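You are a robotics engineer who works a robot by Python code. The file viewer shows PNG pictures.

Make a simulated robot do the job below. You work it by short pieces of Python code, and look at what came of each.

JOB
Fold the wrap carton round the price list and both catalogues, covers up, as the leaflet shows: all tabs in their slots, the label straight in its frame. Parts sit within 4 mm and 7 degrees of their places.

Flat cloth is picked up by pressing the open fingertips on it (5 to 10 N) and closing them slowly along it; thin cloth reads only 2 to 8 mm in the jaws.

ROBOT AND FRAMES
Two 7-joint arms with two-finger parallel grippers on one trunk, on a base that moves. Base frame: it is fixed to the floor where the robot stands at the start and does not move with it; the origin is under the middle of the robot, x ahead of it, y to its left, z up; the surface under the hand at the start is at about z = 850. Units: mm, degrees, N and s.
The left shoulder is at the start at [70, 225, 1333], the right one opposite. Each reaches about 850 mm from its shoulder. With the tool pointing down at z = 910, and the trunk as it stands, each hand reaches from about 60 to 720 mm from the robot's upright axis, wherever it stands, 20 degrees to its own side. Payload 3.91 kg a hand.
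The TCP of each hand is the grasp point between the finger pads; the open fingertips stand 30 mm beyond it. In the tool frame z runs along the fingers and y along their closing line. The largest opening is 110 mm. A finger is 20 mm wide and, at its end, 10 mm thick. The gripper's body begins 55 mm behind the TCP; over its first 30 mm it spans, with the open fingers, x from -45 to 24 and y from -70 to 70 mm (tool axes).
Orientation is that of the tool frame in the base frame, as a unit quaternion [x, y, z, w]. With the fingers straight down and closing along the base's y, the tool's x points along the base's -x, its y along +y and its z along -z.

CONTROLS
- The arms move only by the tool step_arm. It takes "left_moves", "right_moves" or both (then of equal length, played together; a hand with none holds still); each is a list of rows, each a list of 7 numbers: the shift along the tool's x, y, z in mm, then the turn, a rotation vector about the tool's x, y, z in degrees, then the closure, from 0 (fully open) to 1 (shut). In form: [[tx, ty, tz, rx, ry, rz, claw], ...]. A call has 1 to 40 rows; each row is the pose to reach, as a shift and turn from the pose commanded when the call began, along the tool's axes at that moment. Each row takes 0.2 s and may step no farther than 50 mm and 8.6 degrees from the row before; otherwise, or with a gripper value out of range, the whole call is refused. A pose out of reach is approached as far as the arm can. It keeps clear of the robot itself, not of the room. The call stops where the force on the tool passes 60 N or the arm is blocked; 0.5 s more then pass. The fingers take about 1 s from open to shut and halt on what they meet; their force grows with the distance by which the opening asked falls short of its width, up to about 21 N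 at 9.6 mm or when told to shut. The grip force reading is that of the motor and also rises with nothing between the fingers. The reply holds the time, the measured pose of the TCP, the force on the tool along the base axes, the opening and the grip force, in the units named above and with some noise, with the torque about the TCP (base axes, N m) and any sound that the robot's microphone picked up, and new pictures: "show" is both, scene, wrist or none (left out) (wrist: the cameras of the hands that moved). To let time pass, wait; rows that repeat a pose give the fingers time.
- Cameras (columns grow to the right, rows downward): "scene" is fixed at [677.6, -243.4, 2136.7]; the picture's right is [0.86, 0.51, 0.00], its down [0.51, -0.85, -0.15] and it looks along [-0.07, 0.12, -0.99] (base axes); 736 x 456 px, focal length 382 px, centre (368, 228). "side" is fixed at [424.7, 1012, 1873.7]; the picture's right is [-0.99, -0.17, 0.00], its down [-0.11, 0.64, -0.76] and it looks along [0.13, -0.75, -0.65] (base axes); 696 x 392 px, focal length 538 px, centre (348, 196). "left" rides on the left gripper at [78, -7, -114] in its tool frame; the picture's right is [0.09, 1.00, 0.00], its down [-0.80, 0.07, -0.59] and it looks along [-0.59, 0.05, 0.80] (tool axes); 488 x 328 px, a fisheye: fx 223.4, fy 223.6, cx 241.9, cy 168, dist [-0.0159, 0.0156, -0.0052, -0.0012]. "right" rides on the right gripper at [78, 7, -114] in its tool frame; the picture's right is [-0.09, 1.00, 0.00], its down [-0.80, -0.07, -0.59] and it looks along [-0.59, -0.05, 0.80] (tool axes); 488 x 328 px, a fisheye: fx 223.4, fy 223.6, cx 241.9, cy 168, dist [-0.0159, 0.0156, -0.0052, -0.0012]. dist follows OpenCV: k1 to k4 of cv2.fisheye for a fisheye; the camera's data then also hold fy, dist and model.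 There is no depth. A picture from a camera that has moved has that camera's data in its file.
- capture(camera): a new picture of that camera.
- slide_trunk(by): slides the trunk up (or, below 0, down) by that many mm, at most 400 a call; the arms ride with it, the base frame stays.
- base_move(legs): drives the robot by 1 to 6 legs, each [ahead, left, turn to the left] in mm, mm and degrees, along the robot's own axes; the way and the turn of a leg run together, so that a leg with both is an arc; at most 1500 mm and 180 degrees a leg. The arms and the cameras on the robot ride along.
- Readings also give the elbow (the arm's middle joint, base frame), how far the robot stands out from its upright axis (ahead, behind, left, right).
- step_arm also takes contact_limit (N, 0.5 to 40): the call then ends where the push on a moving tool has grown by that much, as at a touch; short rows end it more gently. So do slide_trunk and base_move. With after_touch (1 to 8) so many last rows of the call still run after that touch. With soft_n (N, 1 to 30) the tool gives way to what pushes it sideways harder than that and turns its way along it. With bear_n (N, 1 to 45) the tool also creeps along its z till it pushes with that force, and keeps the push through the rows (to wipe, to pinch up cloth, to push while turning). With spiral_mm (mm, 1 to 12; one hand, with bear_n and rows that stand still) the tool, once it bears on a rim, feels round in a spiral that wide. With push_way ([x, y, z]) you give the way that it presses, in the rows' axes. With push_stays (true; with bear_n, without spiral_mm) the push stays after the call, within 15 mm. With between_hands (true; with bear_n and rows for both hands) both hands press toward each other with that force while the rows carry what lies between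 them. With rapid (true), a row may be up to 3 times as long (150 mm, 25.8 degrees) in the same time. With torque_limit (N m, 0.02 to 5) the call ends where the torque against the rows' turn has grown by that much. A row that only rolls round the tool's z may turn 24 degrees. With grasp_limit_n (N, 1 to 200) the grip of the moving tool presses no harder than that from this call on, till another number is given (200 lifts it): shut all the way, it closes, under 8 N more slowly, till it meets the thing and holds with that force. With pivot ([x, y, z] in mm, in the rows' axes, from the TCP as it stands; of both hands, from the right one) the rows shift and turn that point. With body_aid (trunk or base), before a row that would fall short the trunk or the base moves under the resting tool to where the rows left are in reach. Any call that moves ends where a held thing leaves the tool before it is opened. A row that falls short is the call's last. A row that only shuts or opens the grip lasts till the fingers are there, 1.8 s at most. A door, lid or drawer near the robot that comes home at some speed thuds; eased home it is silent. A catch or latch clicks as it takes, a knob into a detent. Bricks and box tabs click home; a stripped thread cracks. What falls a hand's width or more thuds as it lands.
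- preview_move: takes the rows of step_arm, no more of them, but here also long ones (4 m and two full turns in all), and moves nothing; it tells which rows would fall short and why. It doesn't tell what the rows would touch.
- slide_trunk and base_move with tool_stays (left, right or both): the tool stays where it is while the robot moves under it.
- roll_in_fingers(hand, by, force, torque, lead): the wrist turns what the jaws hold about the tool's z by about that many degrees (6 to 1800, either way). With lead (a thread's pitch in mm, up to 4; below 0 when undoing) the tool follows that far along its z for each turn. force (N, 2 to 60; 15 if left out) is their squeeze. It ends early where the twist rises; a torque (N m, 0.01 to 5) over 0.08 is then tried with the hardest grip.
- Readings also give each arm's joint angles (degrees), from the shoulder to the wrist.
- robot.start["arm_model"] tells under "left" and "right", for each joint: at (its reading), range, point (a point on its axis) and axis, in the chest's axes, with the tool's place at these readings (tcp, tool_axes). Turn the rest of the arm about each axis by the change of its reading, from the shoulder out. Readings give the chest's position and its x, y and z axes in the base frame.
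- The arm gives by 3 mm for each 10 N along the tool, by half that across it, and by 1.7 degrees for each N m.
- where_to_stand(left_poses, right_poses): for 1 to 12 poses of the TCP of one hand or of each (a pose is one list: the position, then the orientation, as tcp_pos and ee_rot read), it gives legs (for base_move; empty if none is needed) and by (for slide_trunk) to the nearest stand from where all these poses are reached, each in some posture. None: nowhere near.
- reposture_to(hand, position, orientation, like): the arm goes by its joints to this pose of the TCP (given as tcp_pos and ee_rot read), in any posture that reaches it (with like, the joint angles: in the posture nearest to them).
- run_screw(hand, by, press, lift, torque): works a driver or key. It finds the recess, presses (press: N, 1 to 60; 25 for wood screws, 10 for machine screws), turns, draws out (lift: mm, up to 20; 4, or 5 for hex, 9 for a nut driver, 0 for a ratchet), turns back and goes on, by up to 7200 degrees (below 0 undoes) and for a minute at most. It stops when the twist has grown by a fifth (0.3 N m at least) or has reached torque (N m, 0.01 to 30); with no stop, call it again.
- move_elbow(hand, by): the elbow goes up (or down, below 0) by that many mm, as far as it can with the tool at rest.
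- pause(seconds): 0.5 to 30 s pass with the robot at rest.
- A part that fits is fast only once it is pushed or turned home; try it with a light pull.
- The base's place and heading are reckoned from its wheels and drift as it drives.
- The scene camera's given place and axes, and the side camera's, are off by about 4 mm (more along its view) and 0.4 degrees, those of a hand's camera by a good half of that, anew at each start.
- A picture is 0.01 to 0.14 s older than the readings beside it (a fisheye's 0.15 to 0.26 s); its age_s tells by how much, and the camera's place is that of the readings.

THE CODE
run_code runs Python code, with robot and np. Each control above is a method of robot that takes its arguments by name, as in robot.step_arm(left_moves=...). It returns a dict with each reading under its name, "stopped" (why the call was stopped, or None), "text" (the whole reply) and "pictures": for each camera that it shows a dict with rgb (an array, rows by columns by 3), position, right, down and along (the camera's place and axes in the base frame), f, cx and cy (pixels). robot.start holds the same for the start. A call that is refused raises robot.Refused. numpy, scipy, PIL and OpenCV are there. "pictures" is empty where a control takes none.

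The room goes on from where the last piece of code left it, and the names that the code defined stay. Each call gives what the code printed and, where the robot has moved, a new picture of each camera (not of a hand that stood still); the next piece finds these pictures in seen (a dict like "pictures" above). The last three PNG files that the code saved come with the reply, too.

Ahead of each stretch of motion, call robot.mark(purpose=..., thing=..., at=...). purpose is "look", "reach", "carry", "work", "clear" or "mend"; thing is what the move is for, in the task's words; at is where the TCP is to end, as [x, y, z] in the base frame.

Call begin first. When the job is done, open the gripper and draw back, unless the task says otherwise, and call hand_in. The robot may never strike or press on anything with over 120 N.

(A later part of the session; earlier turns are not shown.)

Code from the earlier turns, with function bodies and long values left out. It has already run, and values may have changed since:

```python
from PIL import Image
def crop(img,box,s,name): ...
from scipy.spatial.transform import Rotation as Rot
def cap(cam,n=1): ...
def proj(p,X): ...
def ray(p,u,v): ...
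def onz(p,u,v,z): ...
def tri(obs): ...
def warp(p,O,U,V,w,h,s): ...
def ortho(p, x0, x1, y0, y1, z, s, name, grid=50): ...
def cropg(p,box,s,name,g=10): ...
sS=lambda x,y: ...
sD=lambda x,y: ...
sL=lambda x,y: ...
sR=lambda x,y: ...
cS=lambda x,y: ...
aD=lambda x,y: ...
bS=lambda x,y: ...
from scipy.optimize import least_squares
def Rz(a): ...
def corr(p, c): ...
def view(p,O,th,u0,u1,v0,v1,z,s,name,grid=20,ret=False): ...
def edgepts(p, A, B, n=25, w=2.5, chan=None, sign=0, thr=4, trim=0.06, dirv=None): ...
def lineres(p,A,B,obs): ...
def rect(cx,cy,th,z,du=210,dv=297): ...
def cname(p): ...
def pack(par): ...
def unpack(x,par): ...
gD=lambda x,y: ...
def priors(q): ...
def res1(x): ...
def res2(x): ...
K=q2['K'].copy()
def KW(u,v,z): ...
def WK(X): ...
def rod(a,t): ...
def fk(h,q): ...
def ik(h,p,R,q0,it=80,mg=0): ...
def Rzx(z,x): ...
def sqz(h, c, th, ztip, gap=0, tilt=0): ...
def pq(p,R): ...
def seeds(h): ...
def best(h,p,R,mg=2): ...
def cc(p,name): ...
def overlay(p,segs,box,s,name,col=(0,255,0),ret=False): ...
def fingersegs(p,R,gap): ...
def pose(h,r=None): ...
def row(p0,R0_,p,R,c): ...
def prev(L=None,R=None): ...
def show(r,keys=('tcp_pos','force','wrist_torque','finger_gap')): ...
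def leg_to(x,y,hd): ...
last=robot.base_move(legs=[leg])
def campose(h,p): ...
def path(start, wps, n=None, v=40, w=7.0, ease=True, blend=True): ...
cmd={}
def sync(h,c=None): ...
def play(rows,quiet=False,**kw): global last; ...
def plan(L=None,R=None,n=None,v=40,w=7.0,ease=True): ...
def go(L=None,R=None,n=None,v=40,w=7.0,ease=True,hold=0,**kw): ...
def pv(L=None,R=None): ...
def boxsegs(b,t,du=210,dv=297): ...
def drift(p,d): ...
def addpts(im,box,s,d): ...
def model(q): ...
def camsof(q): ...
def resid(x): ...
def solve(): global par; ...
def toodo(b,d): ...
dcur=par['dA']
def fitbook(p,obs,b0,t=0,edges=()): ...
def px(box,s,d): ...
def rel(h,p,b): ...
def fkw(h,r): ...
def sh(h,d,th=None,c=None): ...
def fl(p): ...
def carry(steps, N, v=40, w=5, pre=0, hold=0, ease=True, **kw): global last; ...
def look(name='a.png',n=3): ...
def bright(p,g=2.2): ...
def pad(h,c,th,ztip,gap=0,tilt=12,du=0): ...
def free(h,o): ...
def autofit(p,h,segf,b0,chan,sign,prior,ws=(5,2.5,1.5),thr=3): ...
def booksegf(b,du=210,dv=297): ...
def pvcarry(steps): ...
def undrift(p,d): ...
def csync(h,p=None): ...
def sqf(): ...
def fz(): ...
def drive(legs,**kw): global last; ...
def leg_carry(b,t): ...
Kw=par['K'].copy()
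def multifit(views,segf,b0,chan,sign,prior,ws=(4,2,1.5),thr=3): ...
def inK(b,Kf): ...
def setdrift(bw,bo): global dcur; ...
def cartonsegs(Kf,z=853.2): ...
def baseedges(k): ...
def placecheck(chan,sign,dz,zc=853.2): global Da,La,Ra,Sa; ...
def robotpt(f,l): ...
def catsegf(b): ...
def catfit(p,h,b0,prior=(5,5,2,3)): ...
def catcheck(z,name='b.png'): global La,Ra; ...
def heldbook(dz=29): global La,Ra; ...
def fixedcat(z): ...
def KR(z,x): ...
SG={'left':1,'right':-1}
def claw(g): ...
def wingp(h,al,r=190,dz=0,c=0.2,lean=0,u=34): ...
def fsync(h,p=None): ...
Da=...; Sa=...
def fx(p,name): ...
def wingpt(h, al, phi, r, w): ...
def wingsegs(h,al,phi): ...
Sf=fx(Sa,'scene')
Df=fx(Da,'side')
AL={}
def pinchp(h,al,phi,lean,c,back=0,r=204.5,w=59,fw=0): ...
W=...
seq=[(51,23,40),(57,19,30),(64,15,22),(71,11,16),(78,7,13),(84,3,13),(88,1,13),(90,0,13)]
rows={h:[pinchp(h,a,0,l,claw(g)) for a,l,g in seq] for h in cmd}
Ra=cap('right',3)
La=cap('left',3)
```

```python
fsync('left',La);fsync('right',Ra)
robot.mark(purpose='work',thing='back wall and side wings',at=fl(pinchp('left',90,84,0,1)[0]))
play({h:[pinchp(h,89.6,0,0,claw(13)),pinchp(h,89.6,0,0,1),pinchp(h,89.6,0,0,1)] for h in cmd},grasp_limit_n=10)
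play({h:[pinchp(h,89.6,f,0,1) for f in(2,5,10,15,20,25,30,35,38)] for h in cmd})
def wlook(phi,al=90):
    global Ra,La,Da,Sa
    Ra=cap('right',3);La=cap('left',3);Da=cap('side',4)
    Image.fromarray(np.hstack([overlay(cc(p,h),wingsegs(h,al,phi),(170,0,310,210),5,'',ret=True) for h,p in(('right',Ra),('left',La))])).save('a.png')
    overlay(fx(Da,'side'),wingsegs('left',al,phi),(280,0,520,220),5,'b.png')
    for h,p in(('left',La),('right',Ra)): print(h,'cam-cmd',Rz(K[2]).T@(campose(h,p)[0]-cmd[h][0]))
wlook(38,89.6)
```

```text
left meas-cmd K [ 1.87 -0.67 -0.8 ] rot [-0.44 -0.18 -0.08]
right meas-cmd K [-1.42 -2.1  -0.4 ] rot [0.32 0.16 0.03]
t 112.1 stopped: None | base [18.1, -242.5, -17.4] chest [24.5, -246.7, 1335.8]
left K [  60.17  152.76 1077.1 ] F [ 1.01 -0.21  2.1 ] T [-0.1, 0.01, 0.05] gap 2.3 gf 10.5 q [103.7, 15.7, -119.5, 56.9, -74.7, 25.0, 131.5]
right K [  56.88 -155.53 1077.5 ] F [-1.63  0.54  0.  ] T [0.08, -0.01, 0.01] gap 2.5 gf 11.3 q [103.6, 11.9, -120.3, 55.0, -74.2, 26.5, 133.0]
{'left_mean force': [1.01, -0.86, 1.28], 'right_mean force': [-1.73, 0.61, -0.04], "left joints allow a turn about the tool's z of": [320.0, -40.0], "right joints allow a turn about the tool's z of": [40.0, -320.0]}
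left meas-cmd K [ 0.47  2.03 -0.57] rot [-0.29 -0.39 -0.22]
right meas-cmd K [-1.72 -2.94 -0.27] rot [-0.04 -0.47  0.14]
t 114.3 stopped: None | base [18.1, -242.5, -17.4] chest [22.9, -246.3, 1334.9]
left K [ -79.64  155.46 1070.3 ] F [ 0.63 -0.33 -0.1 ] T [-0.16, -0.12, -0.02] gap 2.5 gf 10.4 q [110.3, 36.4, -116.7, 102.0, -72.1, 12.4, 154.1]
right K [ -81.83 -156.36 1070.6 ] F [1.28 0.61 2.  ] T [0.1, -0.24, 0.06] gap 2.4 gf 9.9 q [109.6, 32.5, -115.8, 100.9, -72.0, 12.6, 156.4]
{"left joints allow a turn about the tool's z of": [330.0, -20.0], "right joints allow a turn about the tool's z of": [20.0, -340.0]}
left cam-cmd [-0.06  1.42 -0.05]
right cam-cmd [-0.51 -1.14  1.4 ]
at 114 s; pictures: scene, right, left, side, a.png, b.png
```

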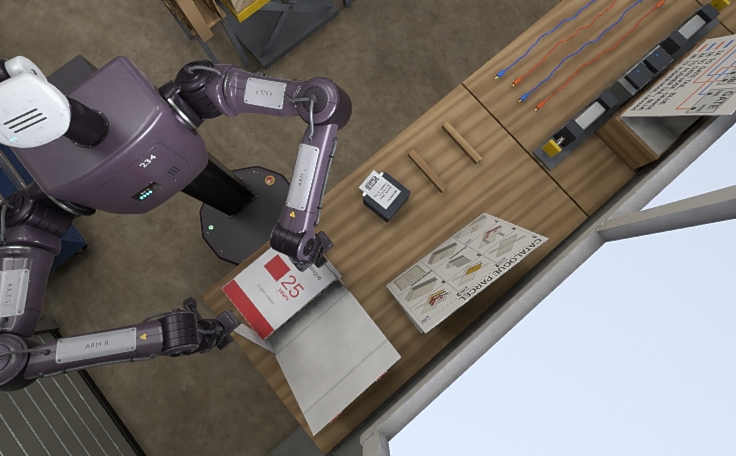

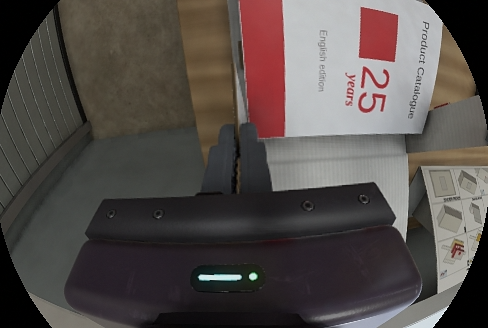

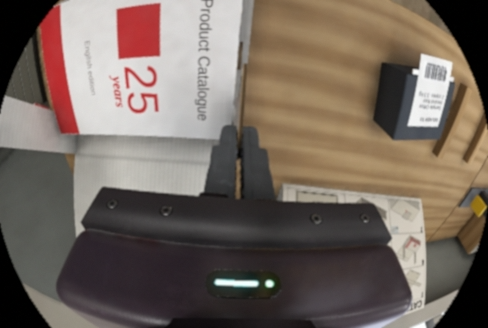

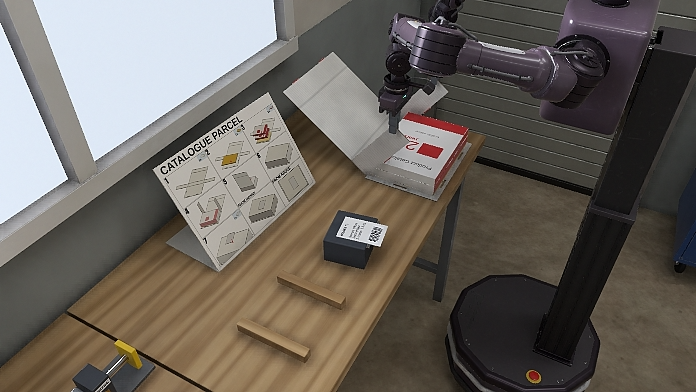

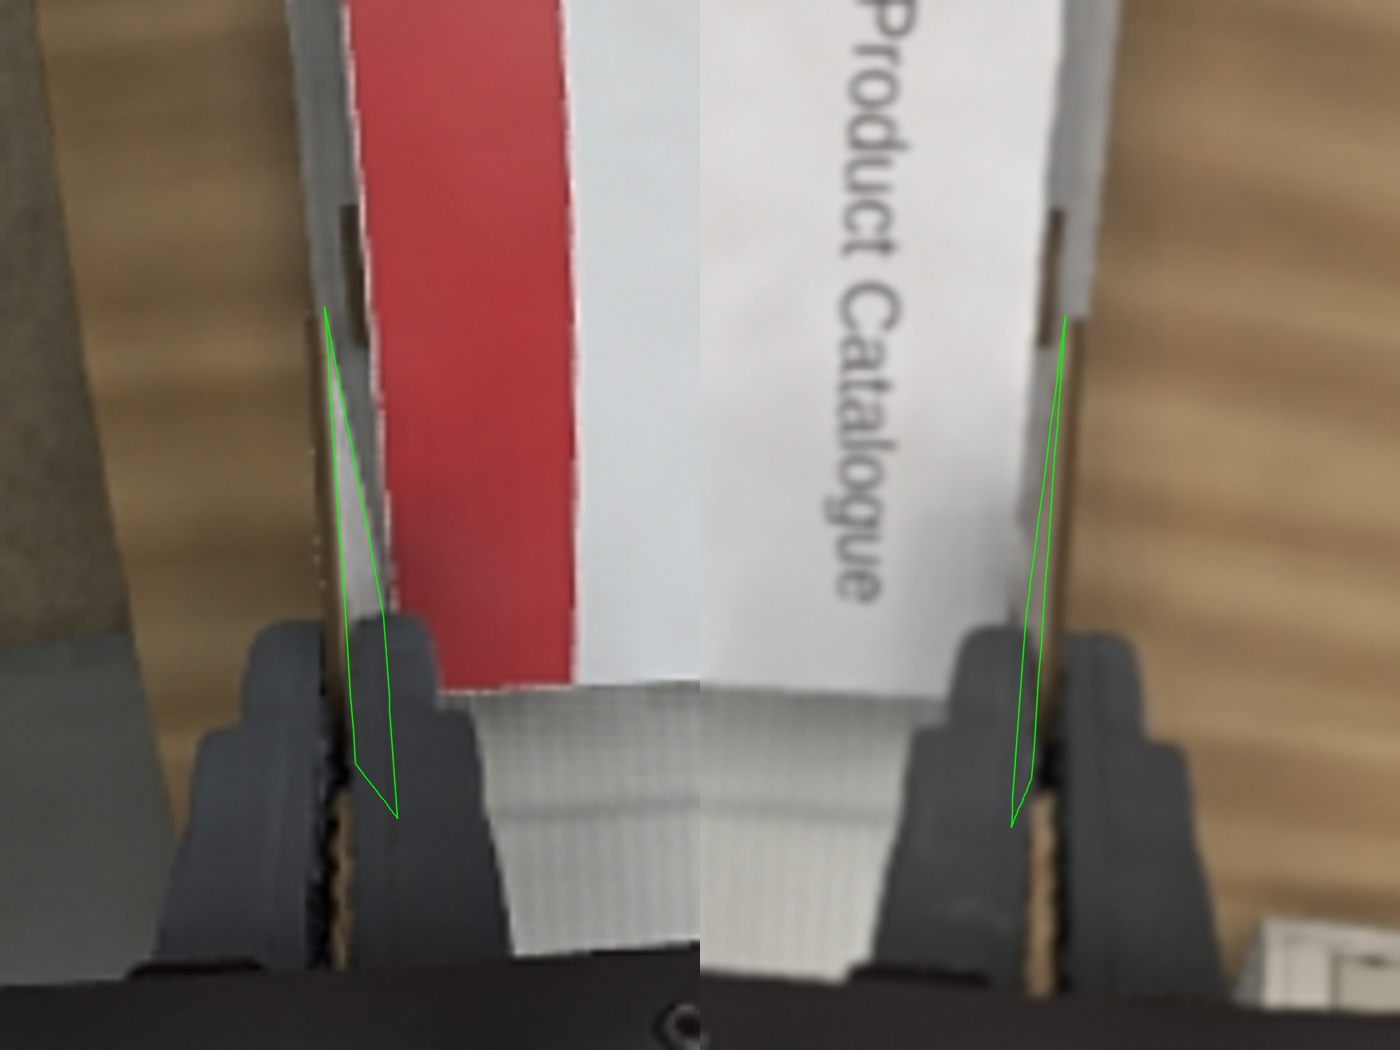

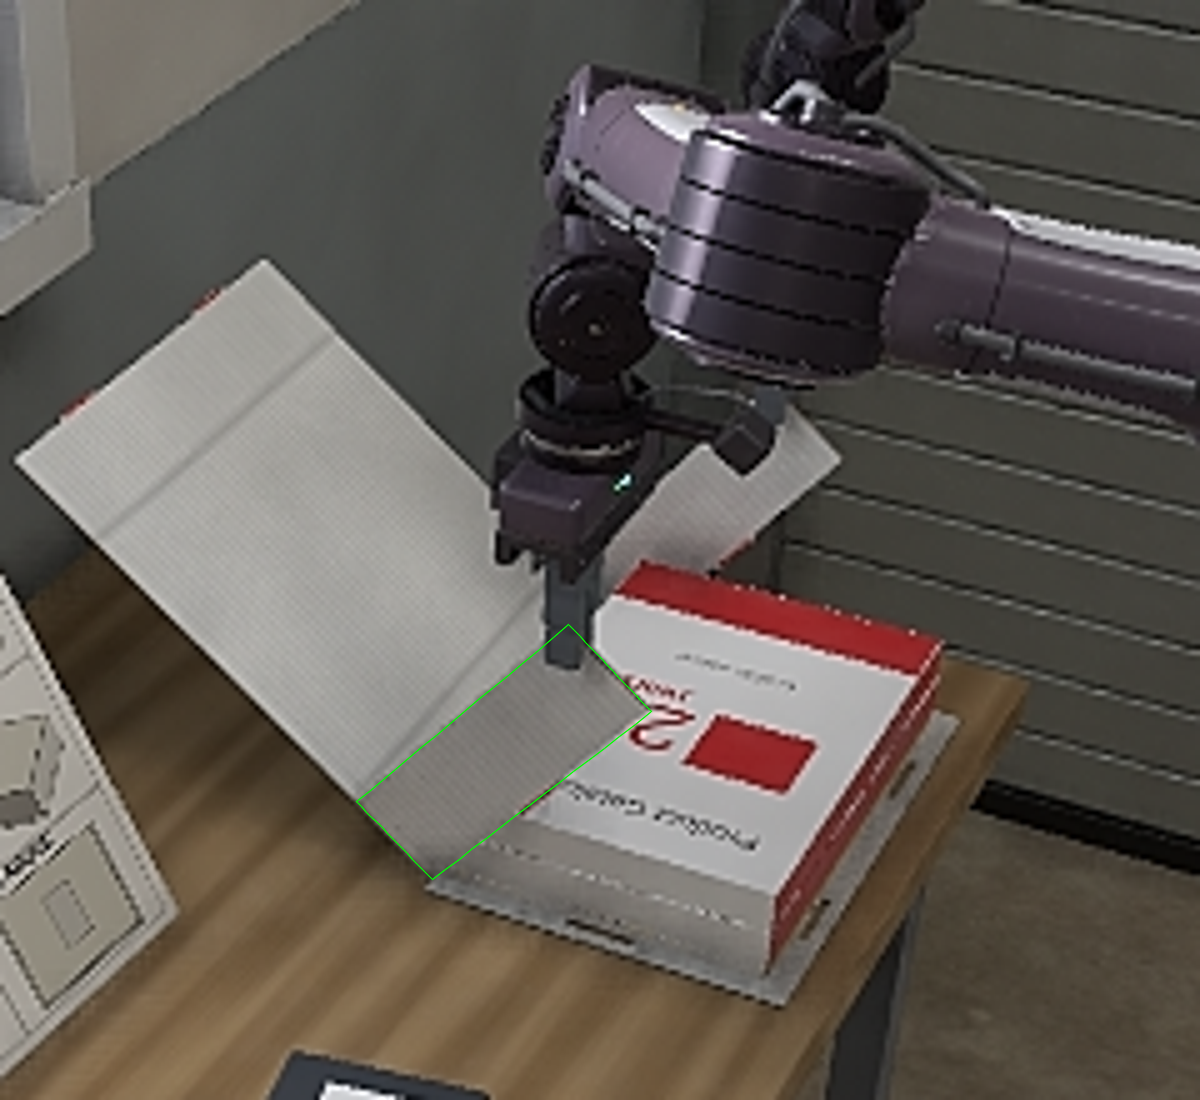

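```python
fs=[41,46,52,58,64,70,75,79,82,84]
rows={h:[pinchp(h,np.interp(f,[41,84],[89.7,90.4]),f,0,1) for f in fs] for h in cmd}
play(rows)
wlook(84,90.2)
```

```text
left meas-cmd K [0.55 0.53 0.55] rot [-0.11 -0.02 -0.08]
right meas-cmd K [-1.08 -4.53 -0.65] rot [-0.19 -0.26  0.03]
t 117.3 stopped: None | base [18.1, -242.5, -17.4] chest [22.2, -244.9, 1335.0]
left K [-197.35  151.1   954.  ] F [-1.4  -0.22  1.5 ] T [-0.02, -0.05, -0.01] gap 2.4 gf 9.6 q [94.7, 42.3, -120.1, 118.6, -64.3, -9.6, 163.4]
right K [-198.99 -155.1   952.8 ] F [-2.02  0.1   2.3 ] T [0.06, -0.1, 0.01] gap 2.3 gf 9.7 q [94.0, 37.5, -119.4, 117.3, -64.4, -9.6, 166.5]
{"left joints allow a turn about the tool's z of": [340.0, -10.0], "right joints allow a turn about the tool's z of": [10.0, -350.0]}
left cam-cmd [-0.81  1.3   0.75]
right cam-cmd [-1.37 -1.24  0.08]
at 117 s; pictures: scene, right, left, side, a.png, b.png
```

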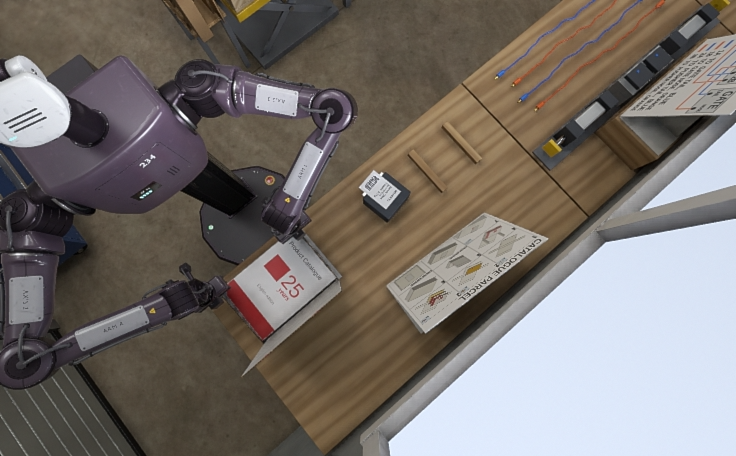

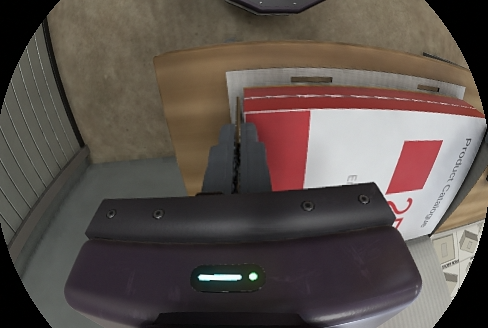

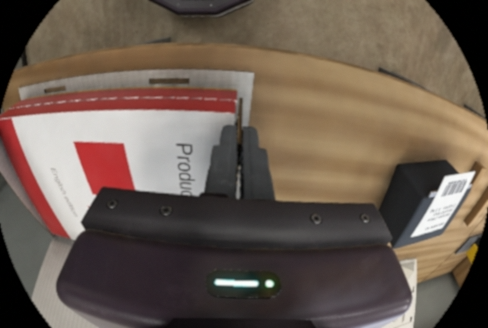

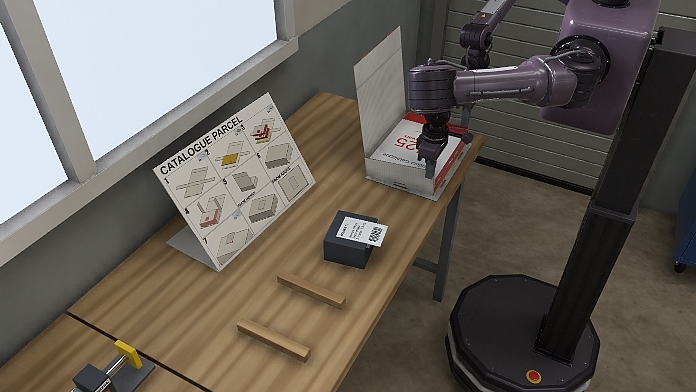

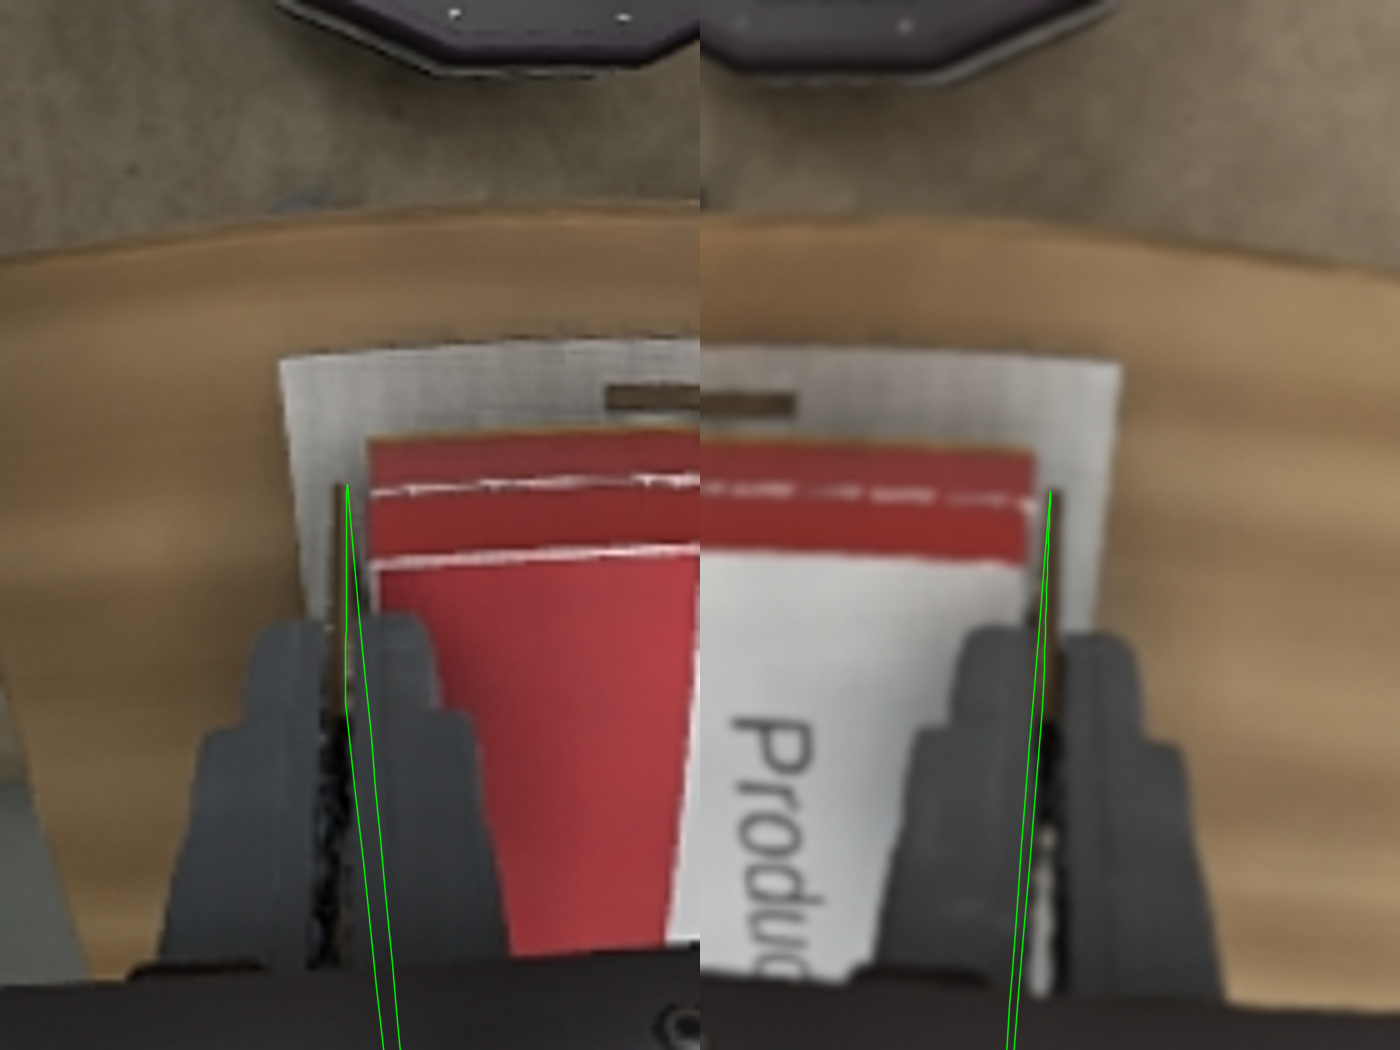

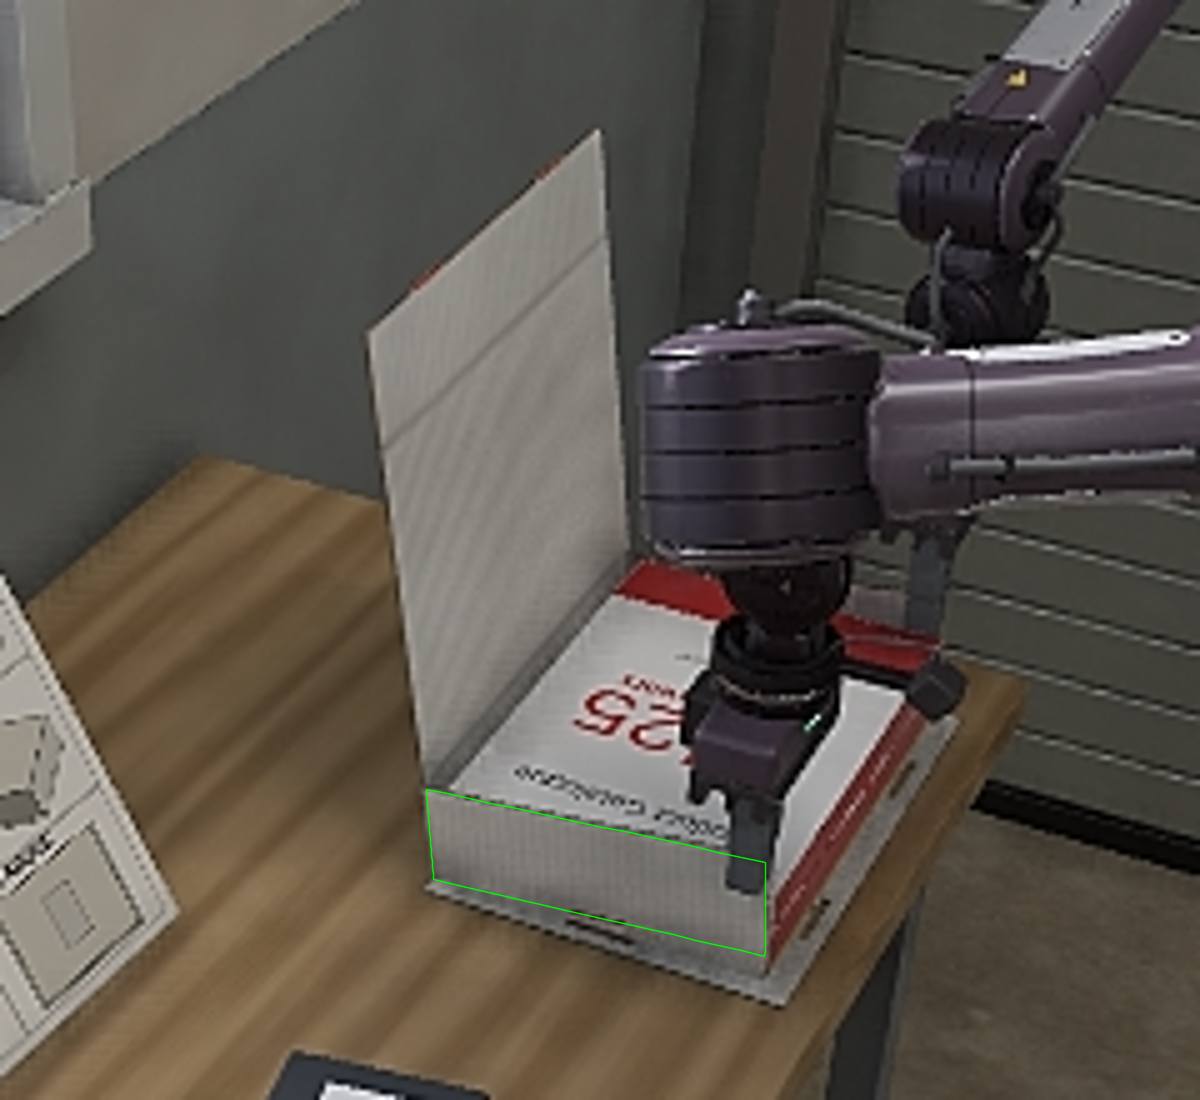

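```python
fsync('left',La);fsync('right',Ra)
def Rx(a): return Rot.from_rotvec([np.radians(a),0,0]).as_matrix()
def Ry(a): return Rot.from_rotvec([0,np.radians(a),0]).as_matrix()
R_base=Rzx([0,0,-1],[-1,0,0]);G=80
def Lrot(s):
    t=min(1,s/0.45)
    return Rx(-8*s)@Rz(-85.3*s)@R_base@Rx(19*t)
Rf=Lrot(1);print(Rf)
pf=np.array([-196,157.5,944.5])-Rf@[0,-G/2,30]
outer=np.array([[x,G/2+y,z] for x in(-10,10) for y in(0,10) for z in(30,12)])
inner=np.array([[x,-G/2-y,30] for x in(-10,10) for y in(0,10)])
print('final outer',(pf+outer@Rf.T).min(0),'tcp',pf)
of=pf+Rf@[0,G/2,30];vf=(pf+outer@Rf.T)[:,1].min()
p0=WK(cmd['left'][0]);o0=p0+R_base@[0,G/2,30]
ss=np.r_[0.03,np.linspace(0.09,0.96,12),1];LR=[]
for s in ss:
    R=Lrot(s);o=o0+(of-o0)*s;p=o-R@[0,G/2,30]
    p[1]+=o0[1]+(vf-o0[1])*s-(p+outer@R.T)[:,1].min()
    I=p+inner@R.T;O=p+outer@R.T
    print(round(s,2),'tcp',p,'inner v',I[:,1].min().round(1),I[:,1].max().round(1),'u',I[:,0].mean().round(0),'z',I[:,2].min().round(1),'| outer v',O[:,1].min().round(1),'u',O[:,0].mean().round(0),'z',O[:,2].min().round(1))
    LR.append((KW(*p),Rz(K[2])@R,claw(G)))
pv(LR)
```

```text
[[-0.08  0.94 -0.32]
 [ 0.99  0.03 -0.16]
 [-0.14 -0.33 -0.93]]
final outer [-121.43  150.14  913.13] tcp [-148.57  163.5   959.15]
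0.03 tcp [-198.13  151.91  955.05] inner v 100.7 111.6 u -200.0 z 926.1 | outer v 190.6 u -196.0 z 923.7
0.09 tcp [-196.76  152.28  956.68] inner v 99.2 111.8 u -203.0 z 929.9 | outer v 188.1 u -191.0 z 922.8
0.17 tcp [-194.47  153.31  958.68] inner v 98.6 113.2 u -207.0 z 934.8 | outer v 184.8 u -184.0 z 921.6
0.25 tcp [-191.57  154.83  960.47] inner v 99.6 115.9 u -210.0 z 939.6 | outer v 181.5 u -177.0 z 920.4
0.33 tcp [-187.99  156.7   962.04] inner v 102.1 119.9 u -212.0 z 944.1 | outer v 178.2 u -170.0 z 919.1
0.41 tcp [-183.68  158.77  963.39] inner v 105.8 124.8 u -213.0 z 948.4 | outer v 174.9 u -163.0 z 917.9
0.49 tcp [-179.36  160.03  963.83] inner v 109.9 130.0 u -214.0 z 950.5 | outer v 171.6 u -156.0 z 916.9
0.56 tcp [-175.52  160.34  963.35] inner v 114.0 134.9 u -214.0 z 950.0 | outer v 168.3 u -149.0 z 916.3
0.64 tcp [-171.4   160.81  962.78] inner v 118.9 140.3 u -214.0 z 949.2 | outer v 165.0 u -142.0 z 915.6
0.72 tcp [-166.96  161.39  962.13] inner v 124.5 146.1 u -213.0 z 948.3 | outer v 161.7 u -136.0 z 915.0
0.8 tcp [-162.18  162.01  961.39] inner v 130.6 152.1 u -211.0 z 947.1 | outer v 158.4 u -129.0 z 914.4
0.88 tcp [-157.03  162.64  960.56] inner v 137.1 158.2 u -208.0 z 945.6 | outer v 155.1 u -123.0 z 913.9
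0.96 tcp [-151.51  163.23  959.65] inner v 143.8 164.3 u -203.0 z 944.0 | outer v 151.8 u -116.0 z 913.4
1.0 tcp [-148.57  163.5   959.15] inner v 147.3 167.4 u -201.0 z 943.1 | outer v 150.1 u -113.0 z 913.1
every row is in reach
at 117 s; pictures: scene, side
```

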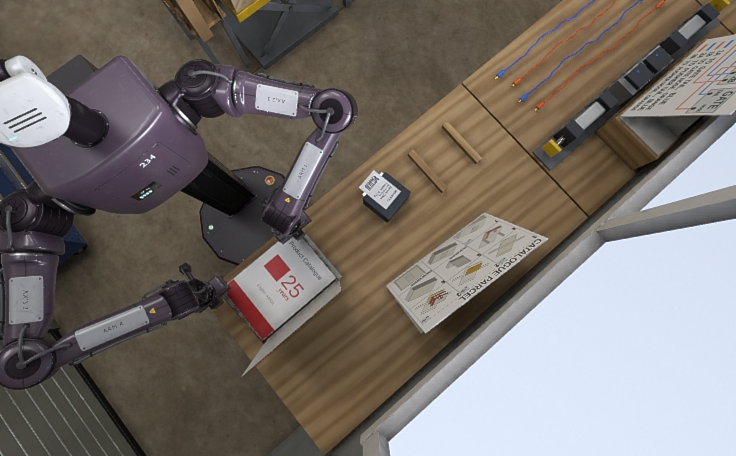

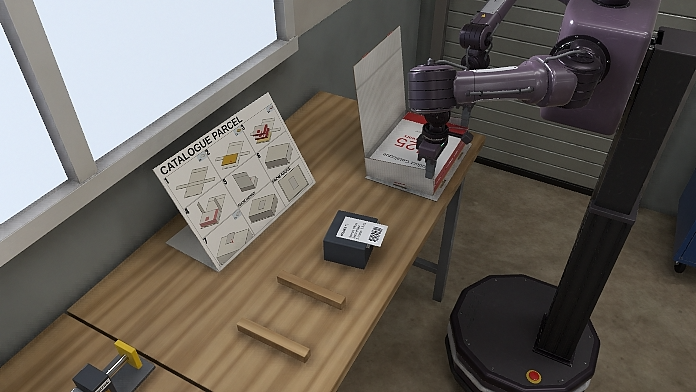

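```python
def Lrot(s):
    t=min(1,s/0.45)
    return Rx(-8*s)@Rz(-81.8*s)@R_base@Rx(19*t)
Rf=Lrot(1)
pf=np.array([-191,157.5,946])-Rf@[0,-G/2,30]
of=pf+Rf@[0,G/2,30];vf=(pf+outer@Rf.T)[:,1].min();print(of,vf)
LR=[]
for s in ss:
    R=Lrot(s);o=o0+(of-o0)*s;p=o-R@[0,G/2,30]
    p[1]+=o0[1]+(vf-o0[1])*s-(p+outer@R.T)[:,1].min()
    LR.append((KW(*p),Rz(K[2])@R,claw(G)))
robot.mark(purpose='reach',thing='top edge of the left side wing',at=fl(LR[-1][0]))
play({'left':[sh('left',[0,0,0],c=claw(G))]+LR})
wlook(84,90)
overlay(cc(La,'left'),wingsegs('left',90,84)+cartonsegs(K),(60,20,420,210),4,'a.png')
```

```text
[-116.13  164.56  918.71] 154.75740562059954
left meas-cmd K [ 1.87  0.48 -0.75] rot [-0.06  0.29  0.23]
t 121.9 stopped: None | base [18.1, -242.5, -17.4] chest [21.1, -245.4, 1333.8]
left K [-142.03  166.84  959.5 ] F [-0.46  0.48  0.5 ] T [-0.02, -0.01, 0.01] gap 80.6 gf 0.1 q [98.9, 36.7, -126.9, 94.3, -59.9, 26.5, 63.5]
right K [-198.73 -154.92  953.1 ] F [-2.37  0.21  3.1 ] T [0.08, -0.02, 0.0] gap 2.3 gf 9.9 q [94.2, 37.5, -119.3, 117.3, -64.6, -9.3, 166.6]
{"left joints allow a turn about the tool's z of": [240.0, -120.0]}
left cam-cmd [ 0.83 -1.36  0.8 ]
right cam-cmd [ 1.59 -0.54  0.7 ]
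at 122 s; pictures: scene, left, side, b.png, a.png
```

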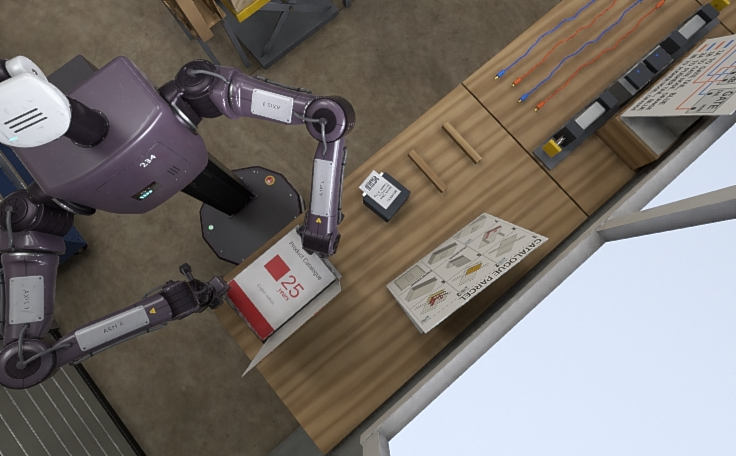

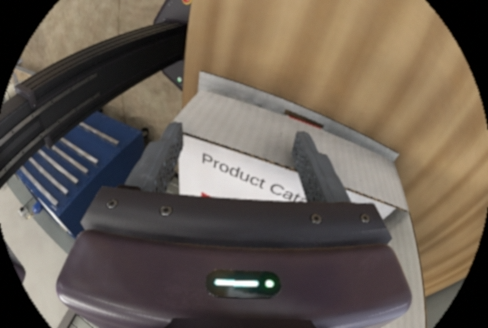

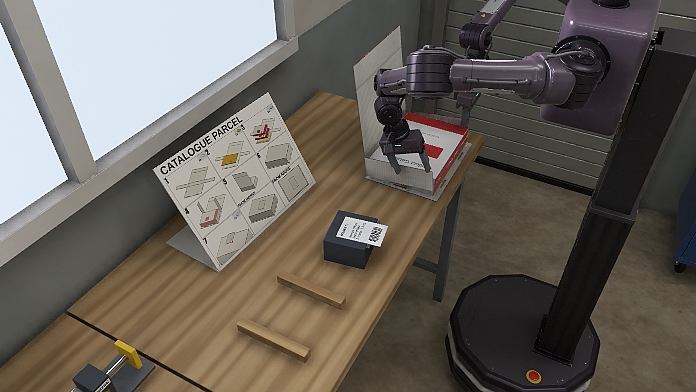

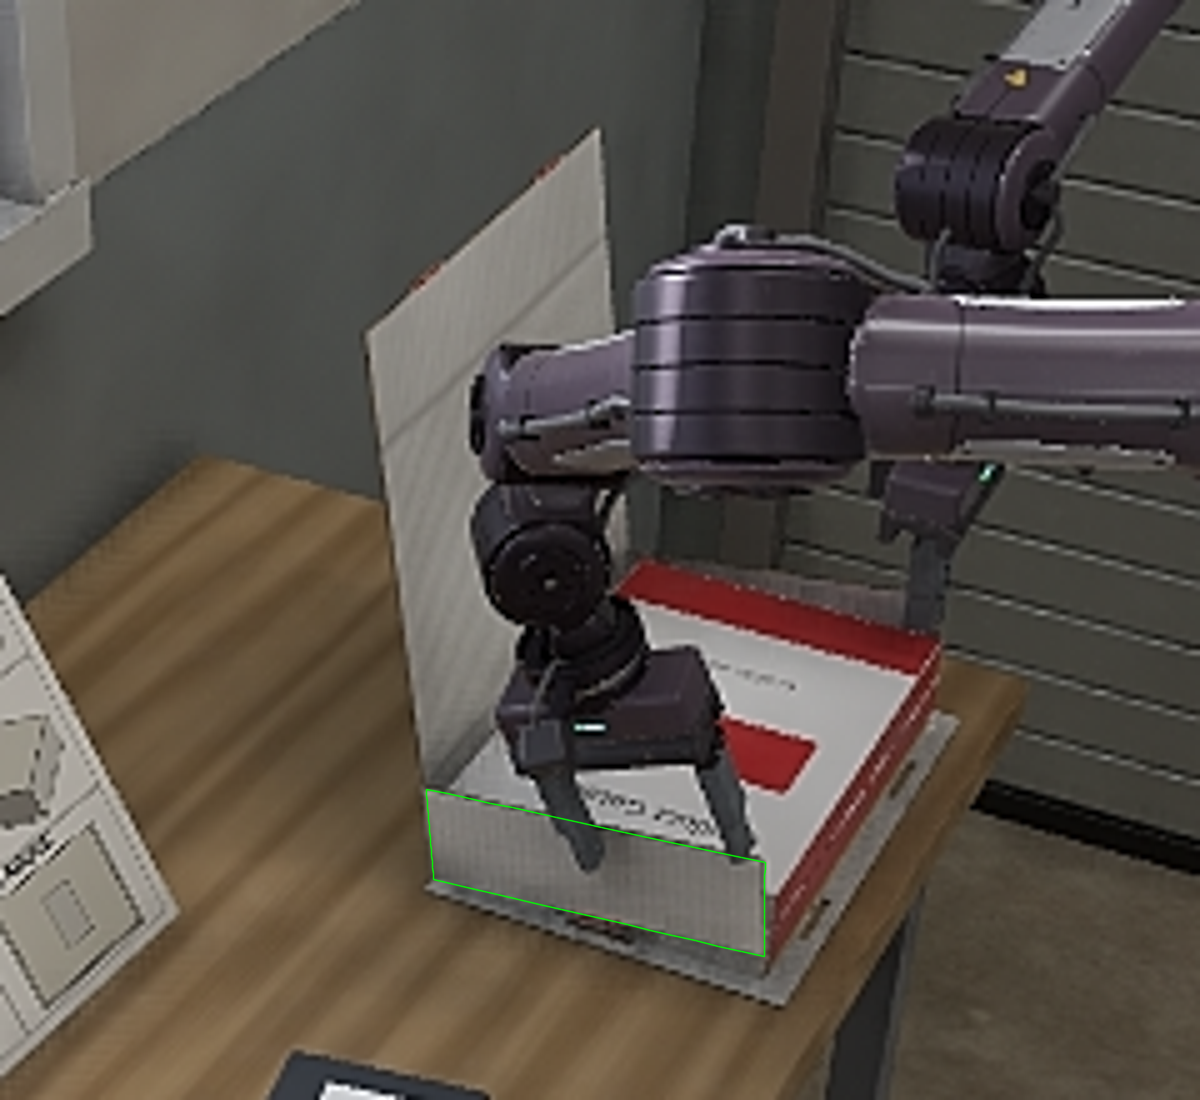

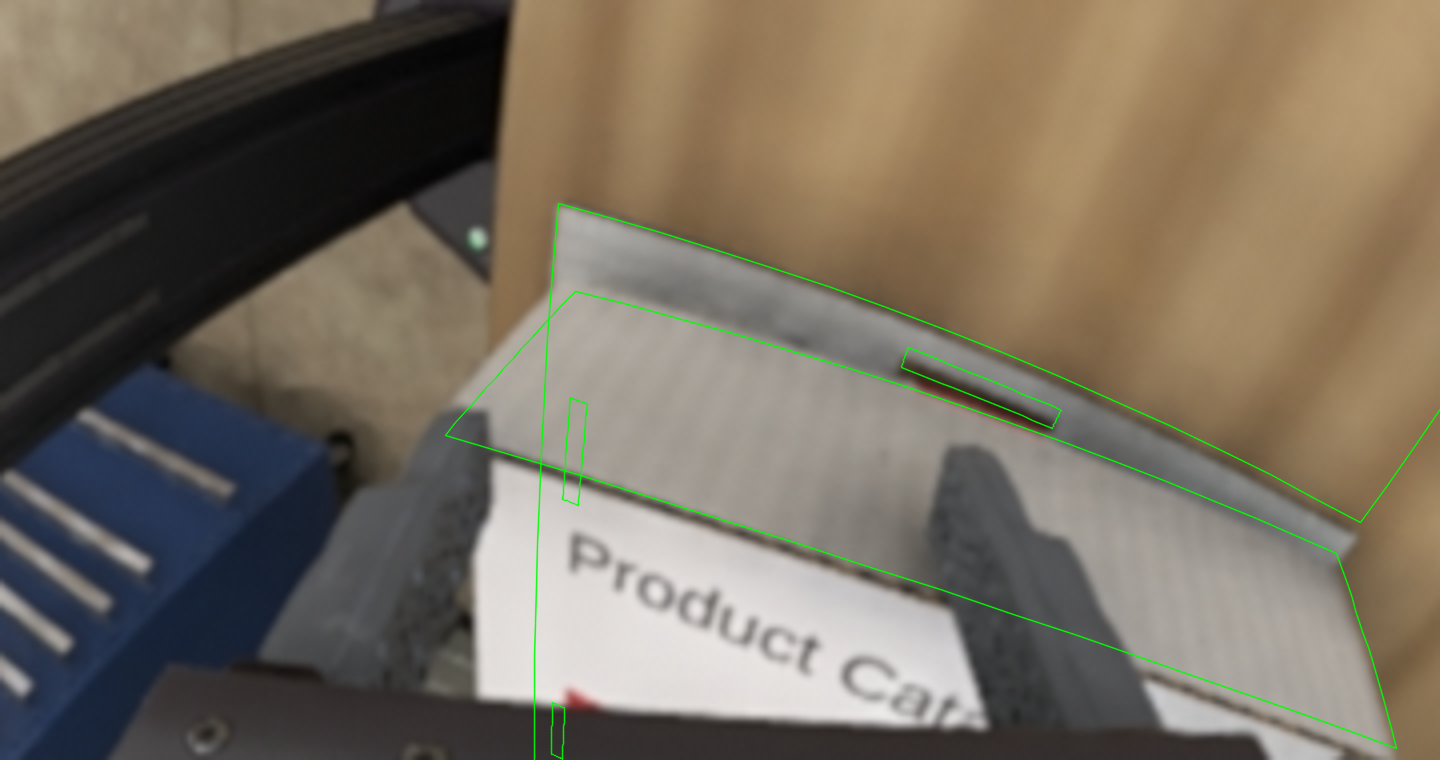

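```python
robot.mark(purpose='work',thing='tabs of the side wings',at=fl(sh('left',[-6,0,-27])[0]))
c0=dict(cmd)
go([sh('left',[0,-0.5,-8])],v=2,ease=False,contact_limit=2)
print(last['left_force'],last['right_force'])
```

```text
left meas-cmd K [ 1.94 -0.25  5.55] rot [0.15 0.42 0.18]
t 123.1 stopped: stopped in row 3 (left hand): the force on the tool changed by as much as was asked; the commanded pose now lies on the row's line, as far along as the tool got | base [18.2, -242.5, -17.4] chest [21.5, -245.5, 1333.8]
left K [-141.96  165.6   957.8 ] F [-0.19 -0.06 -0.1 ] T [0.01, 0.01, -0.01] gap 80.5 gf 0.1 q [98.7, 36.7, -126.7, 94.3, -59.8, 26.3, 63.6]
right K [-197.66 -155.    951.9 ] F [-1.55 -0.06  1.6 ] T [0.08, 0.06, 0.02] gap 2.3 gf 9.6 q [94.2, 37.4, -119.2, 117.3, -64.7, -9.1, 166.7]
{"left joints allow a turn about the tool's z of": [240.0, -120.0], 'stopped in row 3 (left hand)': "the force on the tool changed by as much as was asked; the commanded pose now lies on the row's line, as far along as the tool got"}
[-0.2, 0.0, -0.1] [-1.5, 0.4, 1.6]
at 123 s; pictures: scene, side
```

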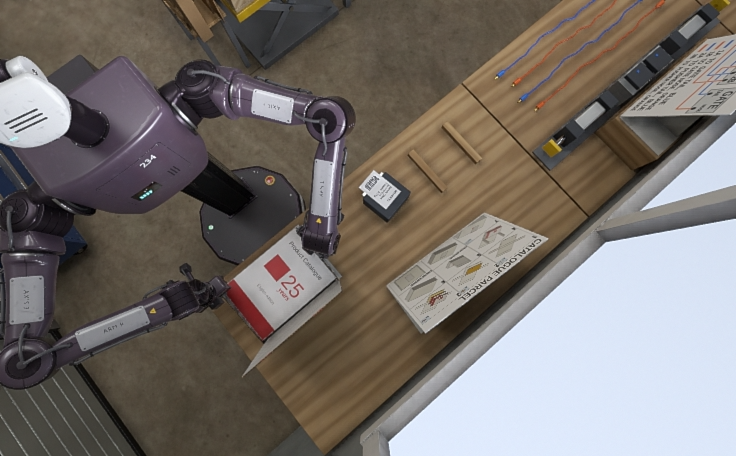

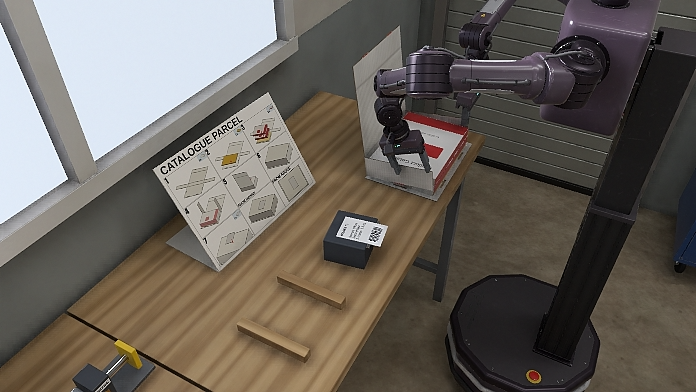

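```python
fsync('left');fsync('right')
GR=48
def guide(v,z,lean,u=-198):
    t=np.radians(lean);R=KR([0,np.sin(t),-np.cos(t)],[-1,0,0])
    return KW(u,-v,z)-R@[0,-GR/2,30],R,claw(GR)
pr=WK(cmd['right'][0]);print(pr)
v0=-pr[1]+GR/2;z0=pr[2]-30
RR=[sh('right',[0,0,0],c=claw(GR))]+[guide(v0+(153.4-v0)*s,z0+(909-z0)*s,24*s) for s in(0.12,0.38,0.64,0.88,1)]
if pv(None,RR):
    robot.mark(purpose='work',thing='tabs of the side wings',at=fl(RR[-1][0]))
    play({'right':RR})
    wlook(84,90)
    Image.fromarray(np.hstack([overlay(cc(Ra,'right'),wingsegs('right',90,84),(150,50,290,200),6,'',ret=True),overlay(Ra,[],(150,50,290,200),6,'',ret=True)])).save('a.png')
```

```text
[-197.52 -151.06  953.89]
every row is in reach
right meas-cmd K [-0.19 -2.9  -2.37] rot [-0.21  0.06  0.25]
t 125.4 stopped: None | base [18.1, -242.5, -17.4] chest [23.1, -246.6, 1333.6]
left K [-141.94  165.19  958.  ] F [0. 0. 1.] T [-0.02, 0.05, 0.0] gap 80.7 gf 0.4 q [98.7, 36.7, -126.7, 94.2, -59.9, 26.4, 63.6]
right K [-198.19 -146.58  943.8 ] F [ 0.56 -0.45  0.6 ] T [-0.03, 0.0, 0.0] gap 47.9 gf 0.1 q [87.5, 56.9, -118.3, 118.6, -43.3, -2.0, 144.8]
{"right joints allow a turn about the tool's z of": [30.0, -320.0]}
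left cam-cmd [ 0.03 -0.36  0.2 ]
right cam-cmd [ 0.77 -1.2  -0.34]
at 125 s; pictures: scene, right, side, b.png, a.png
```

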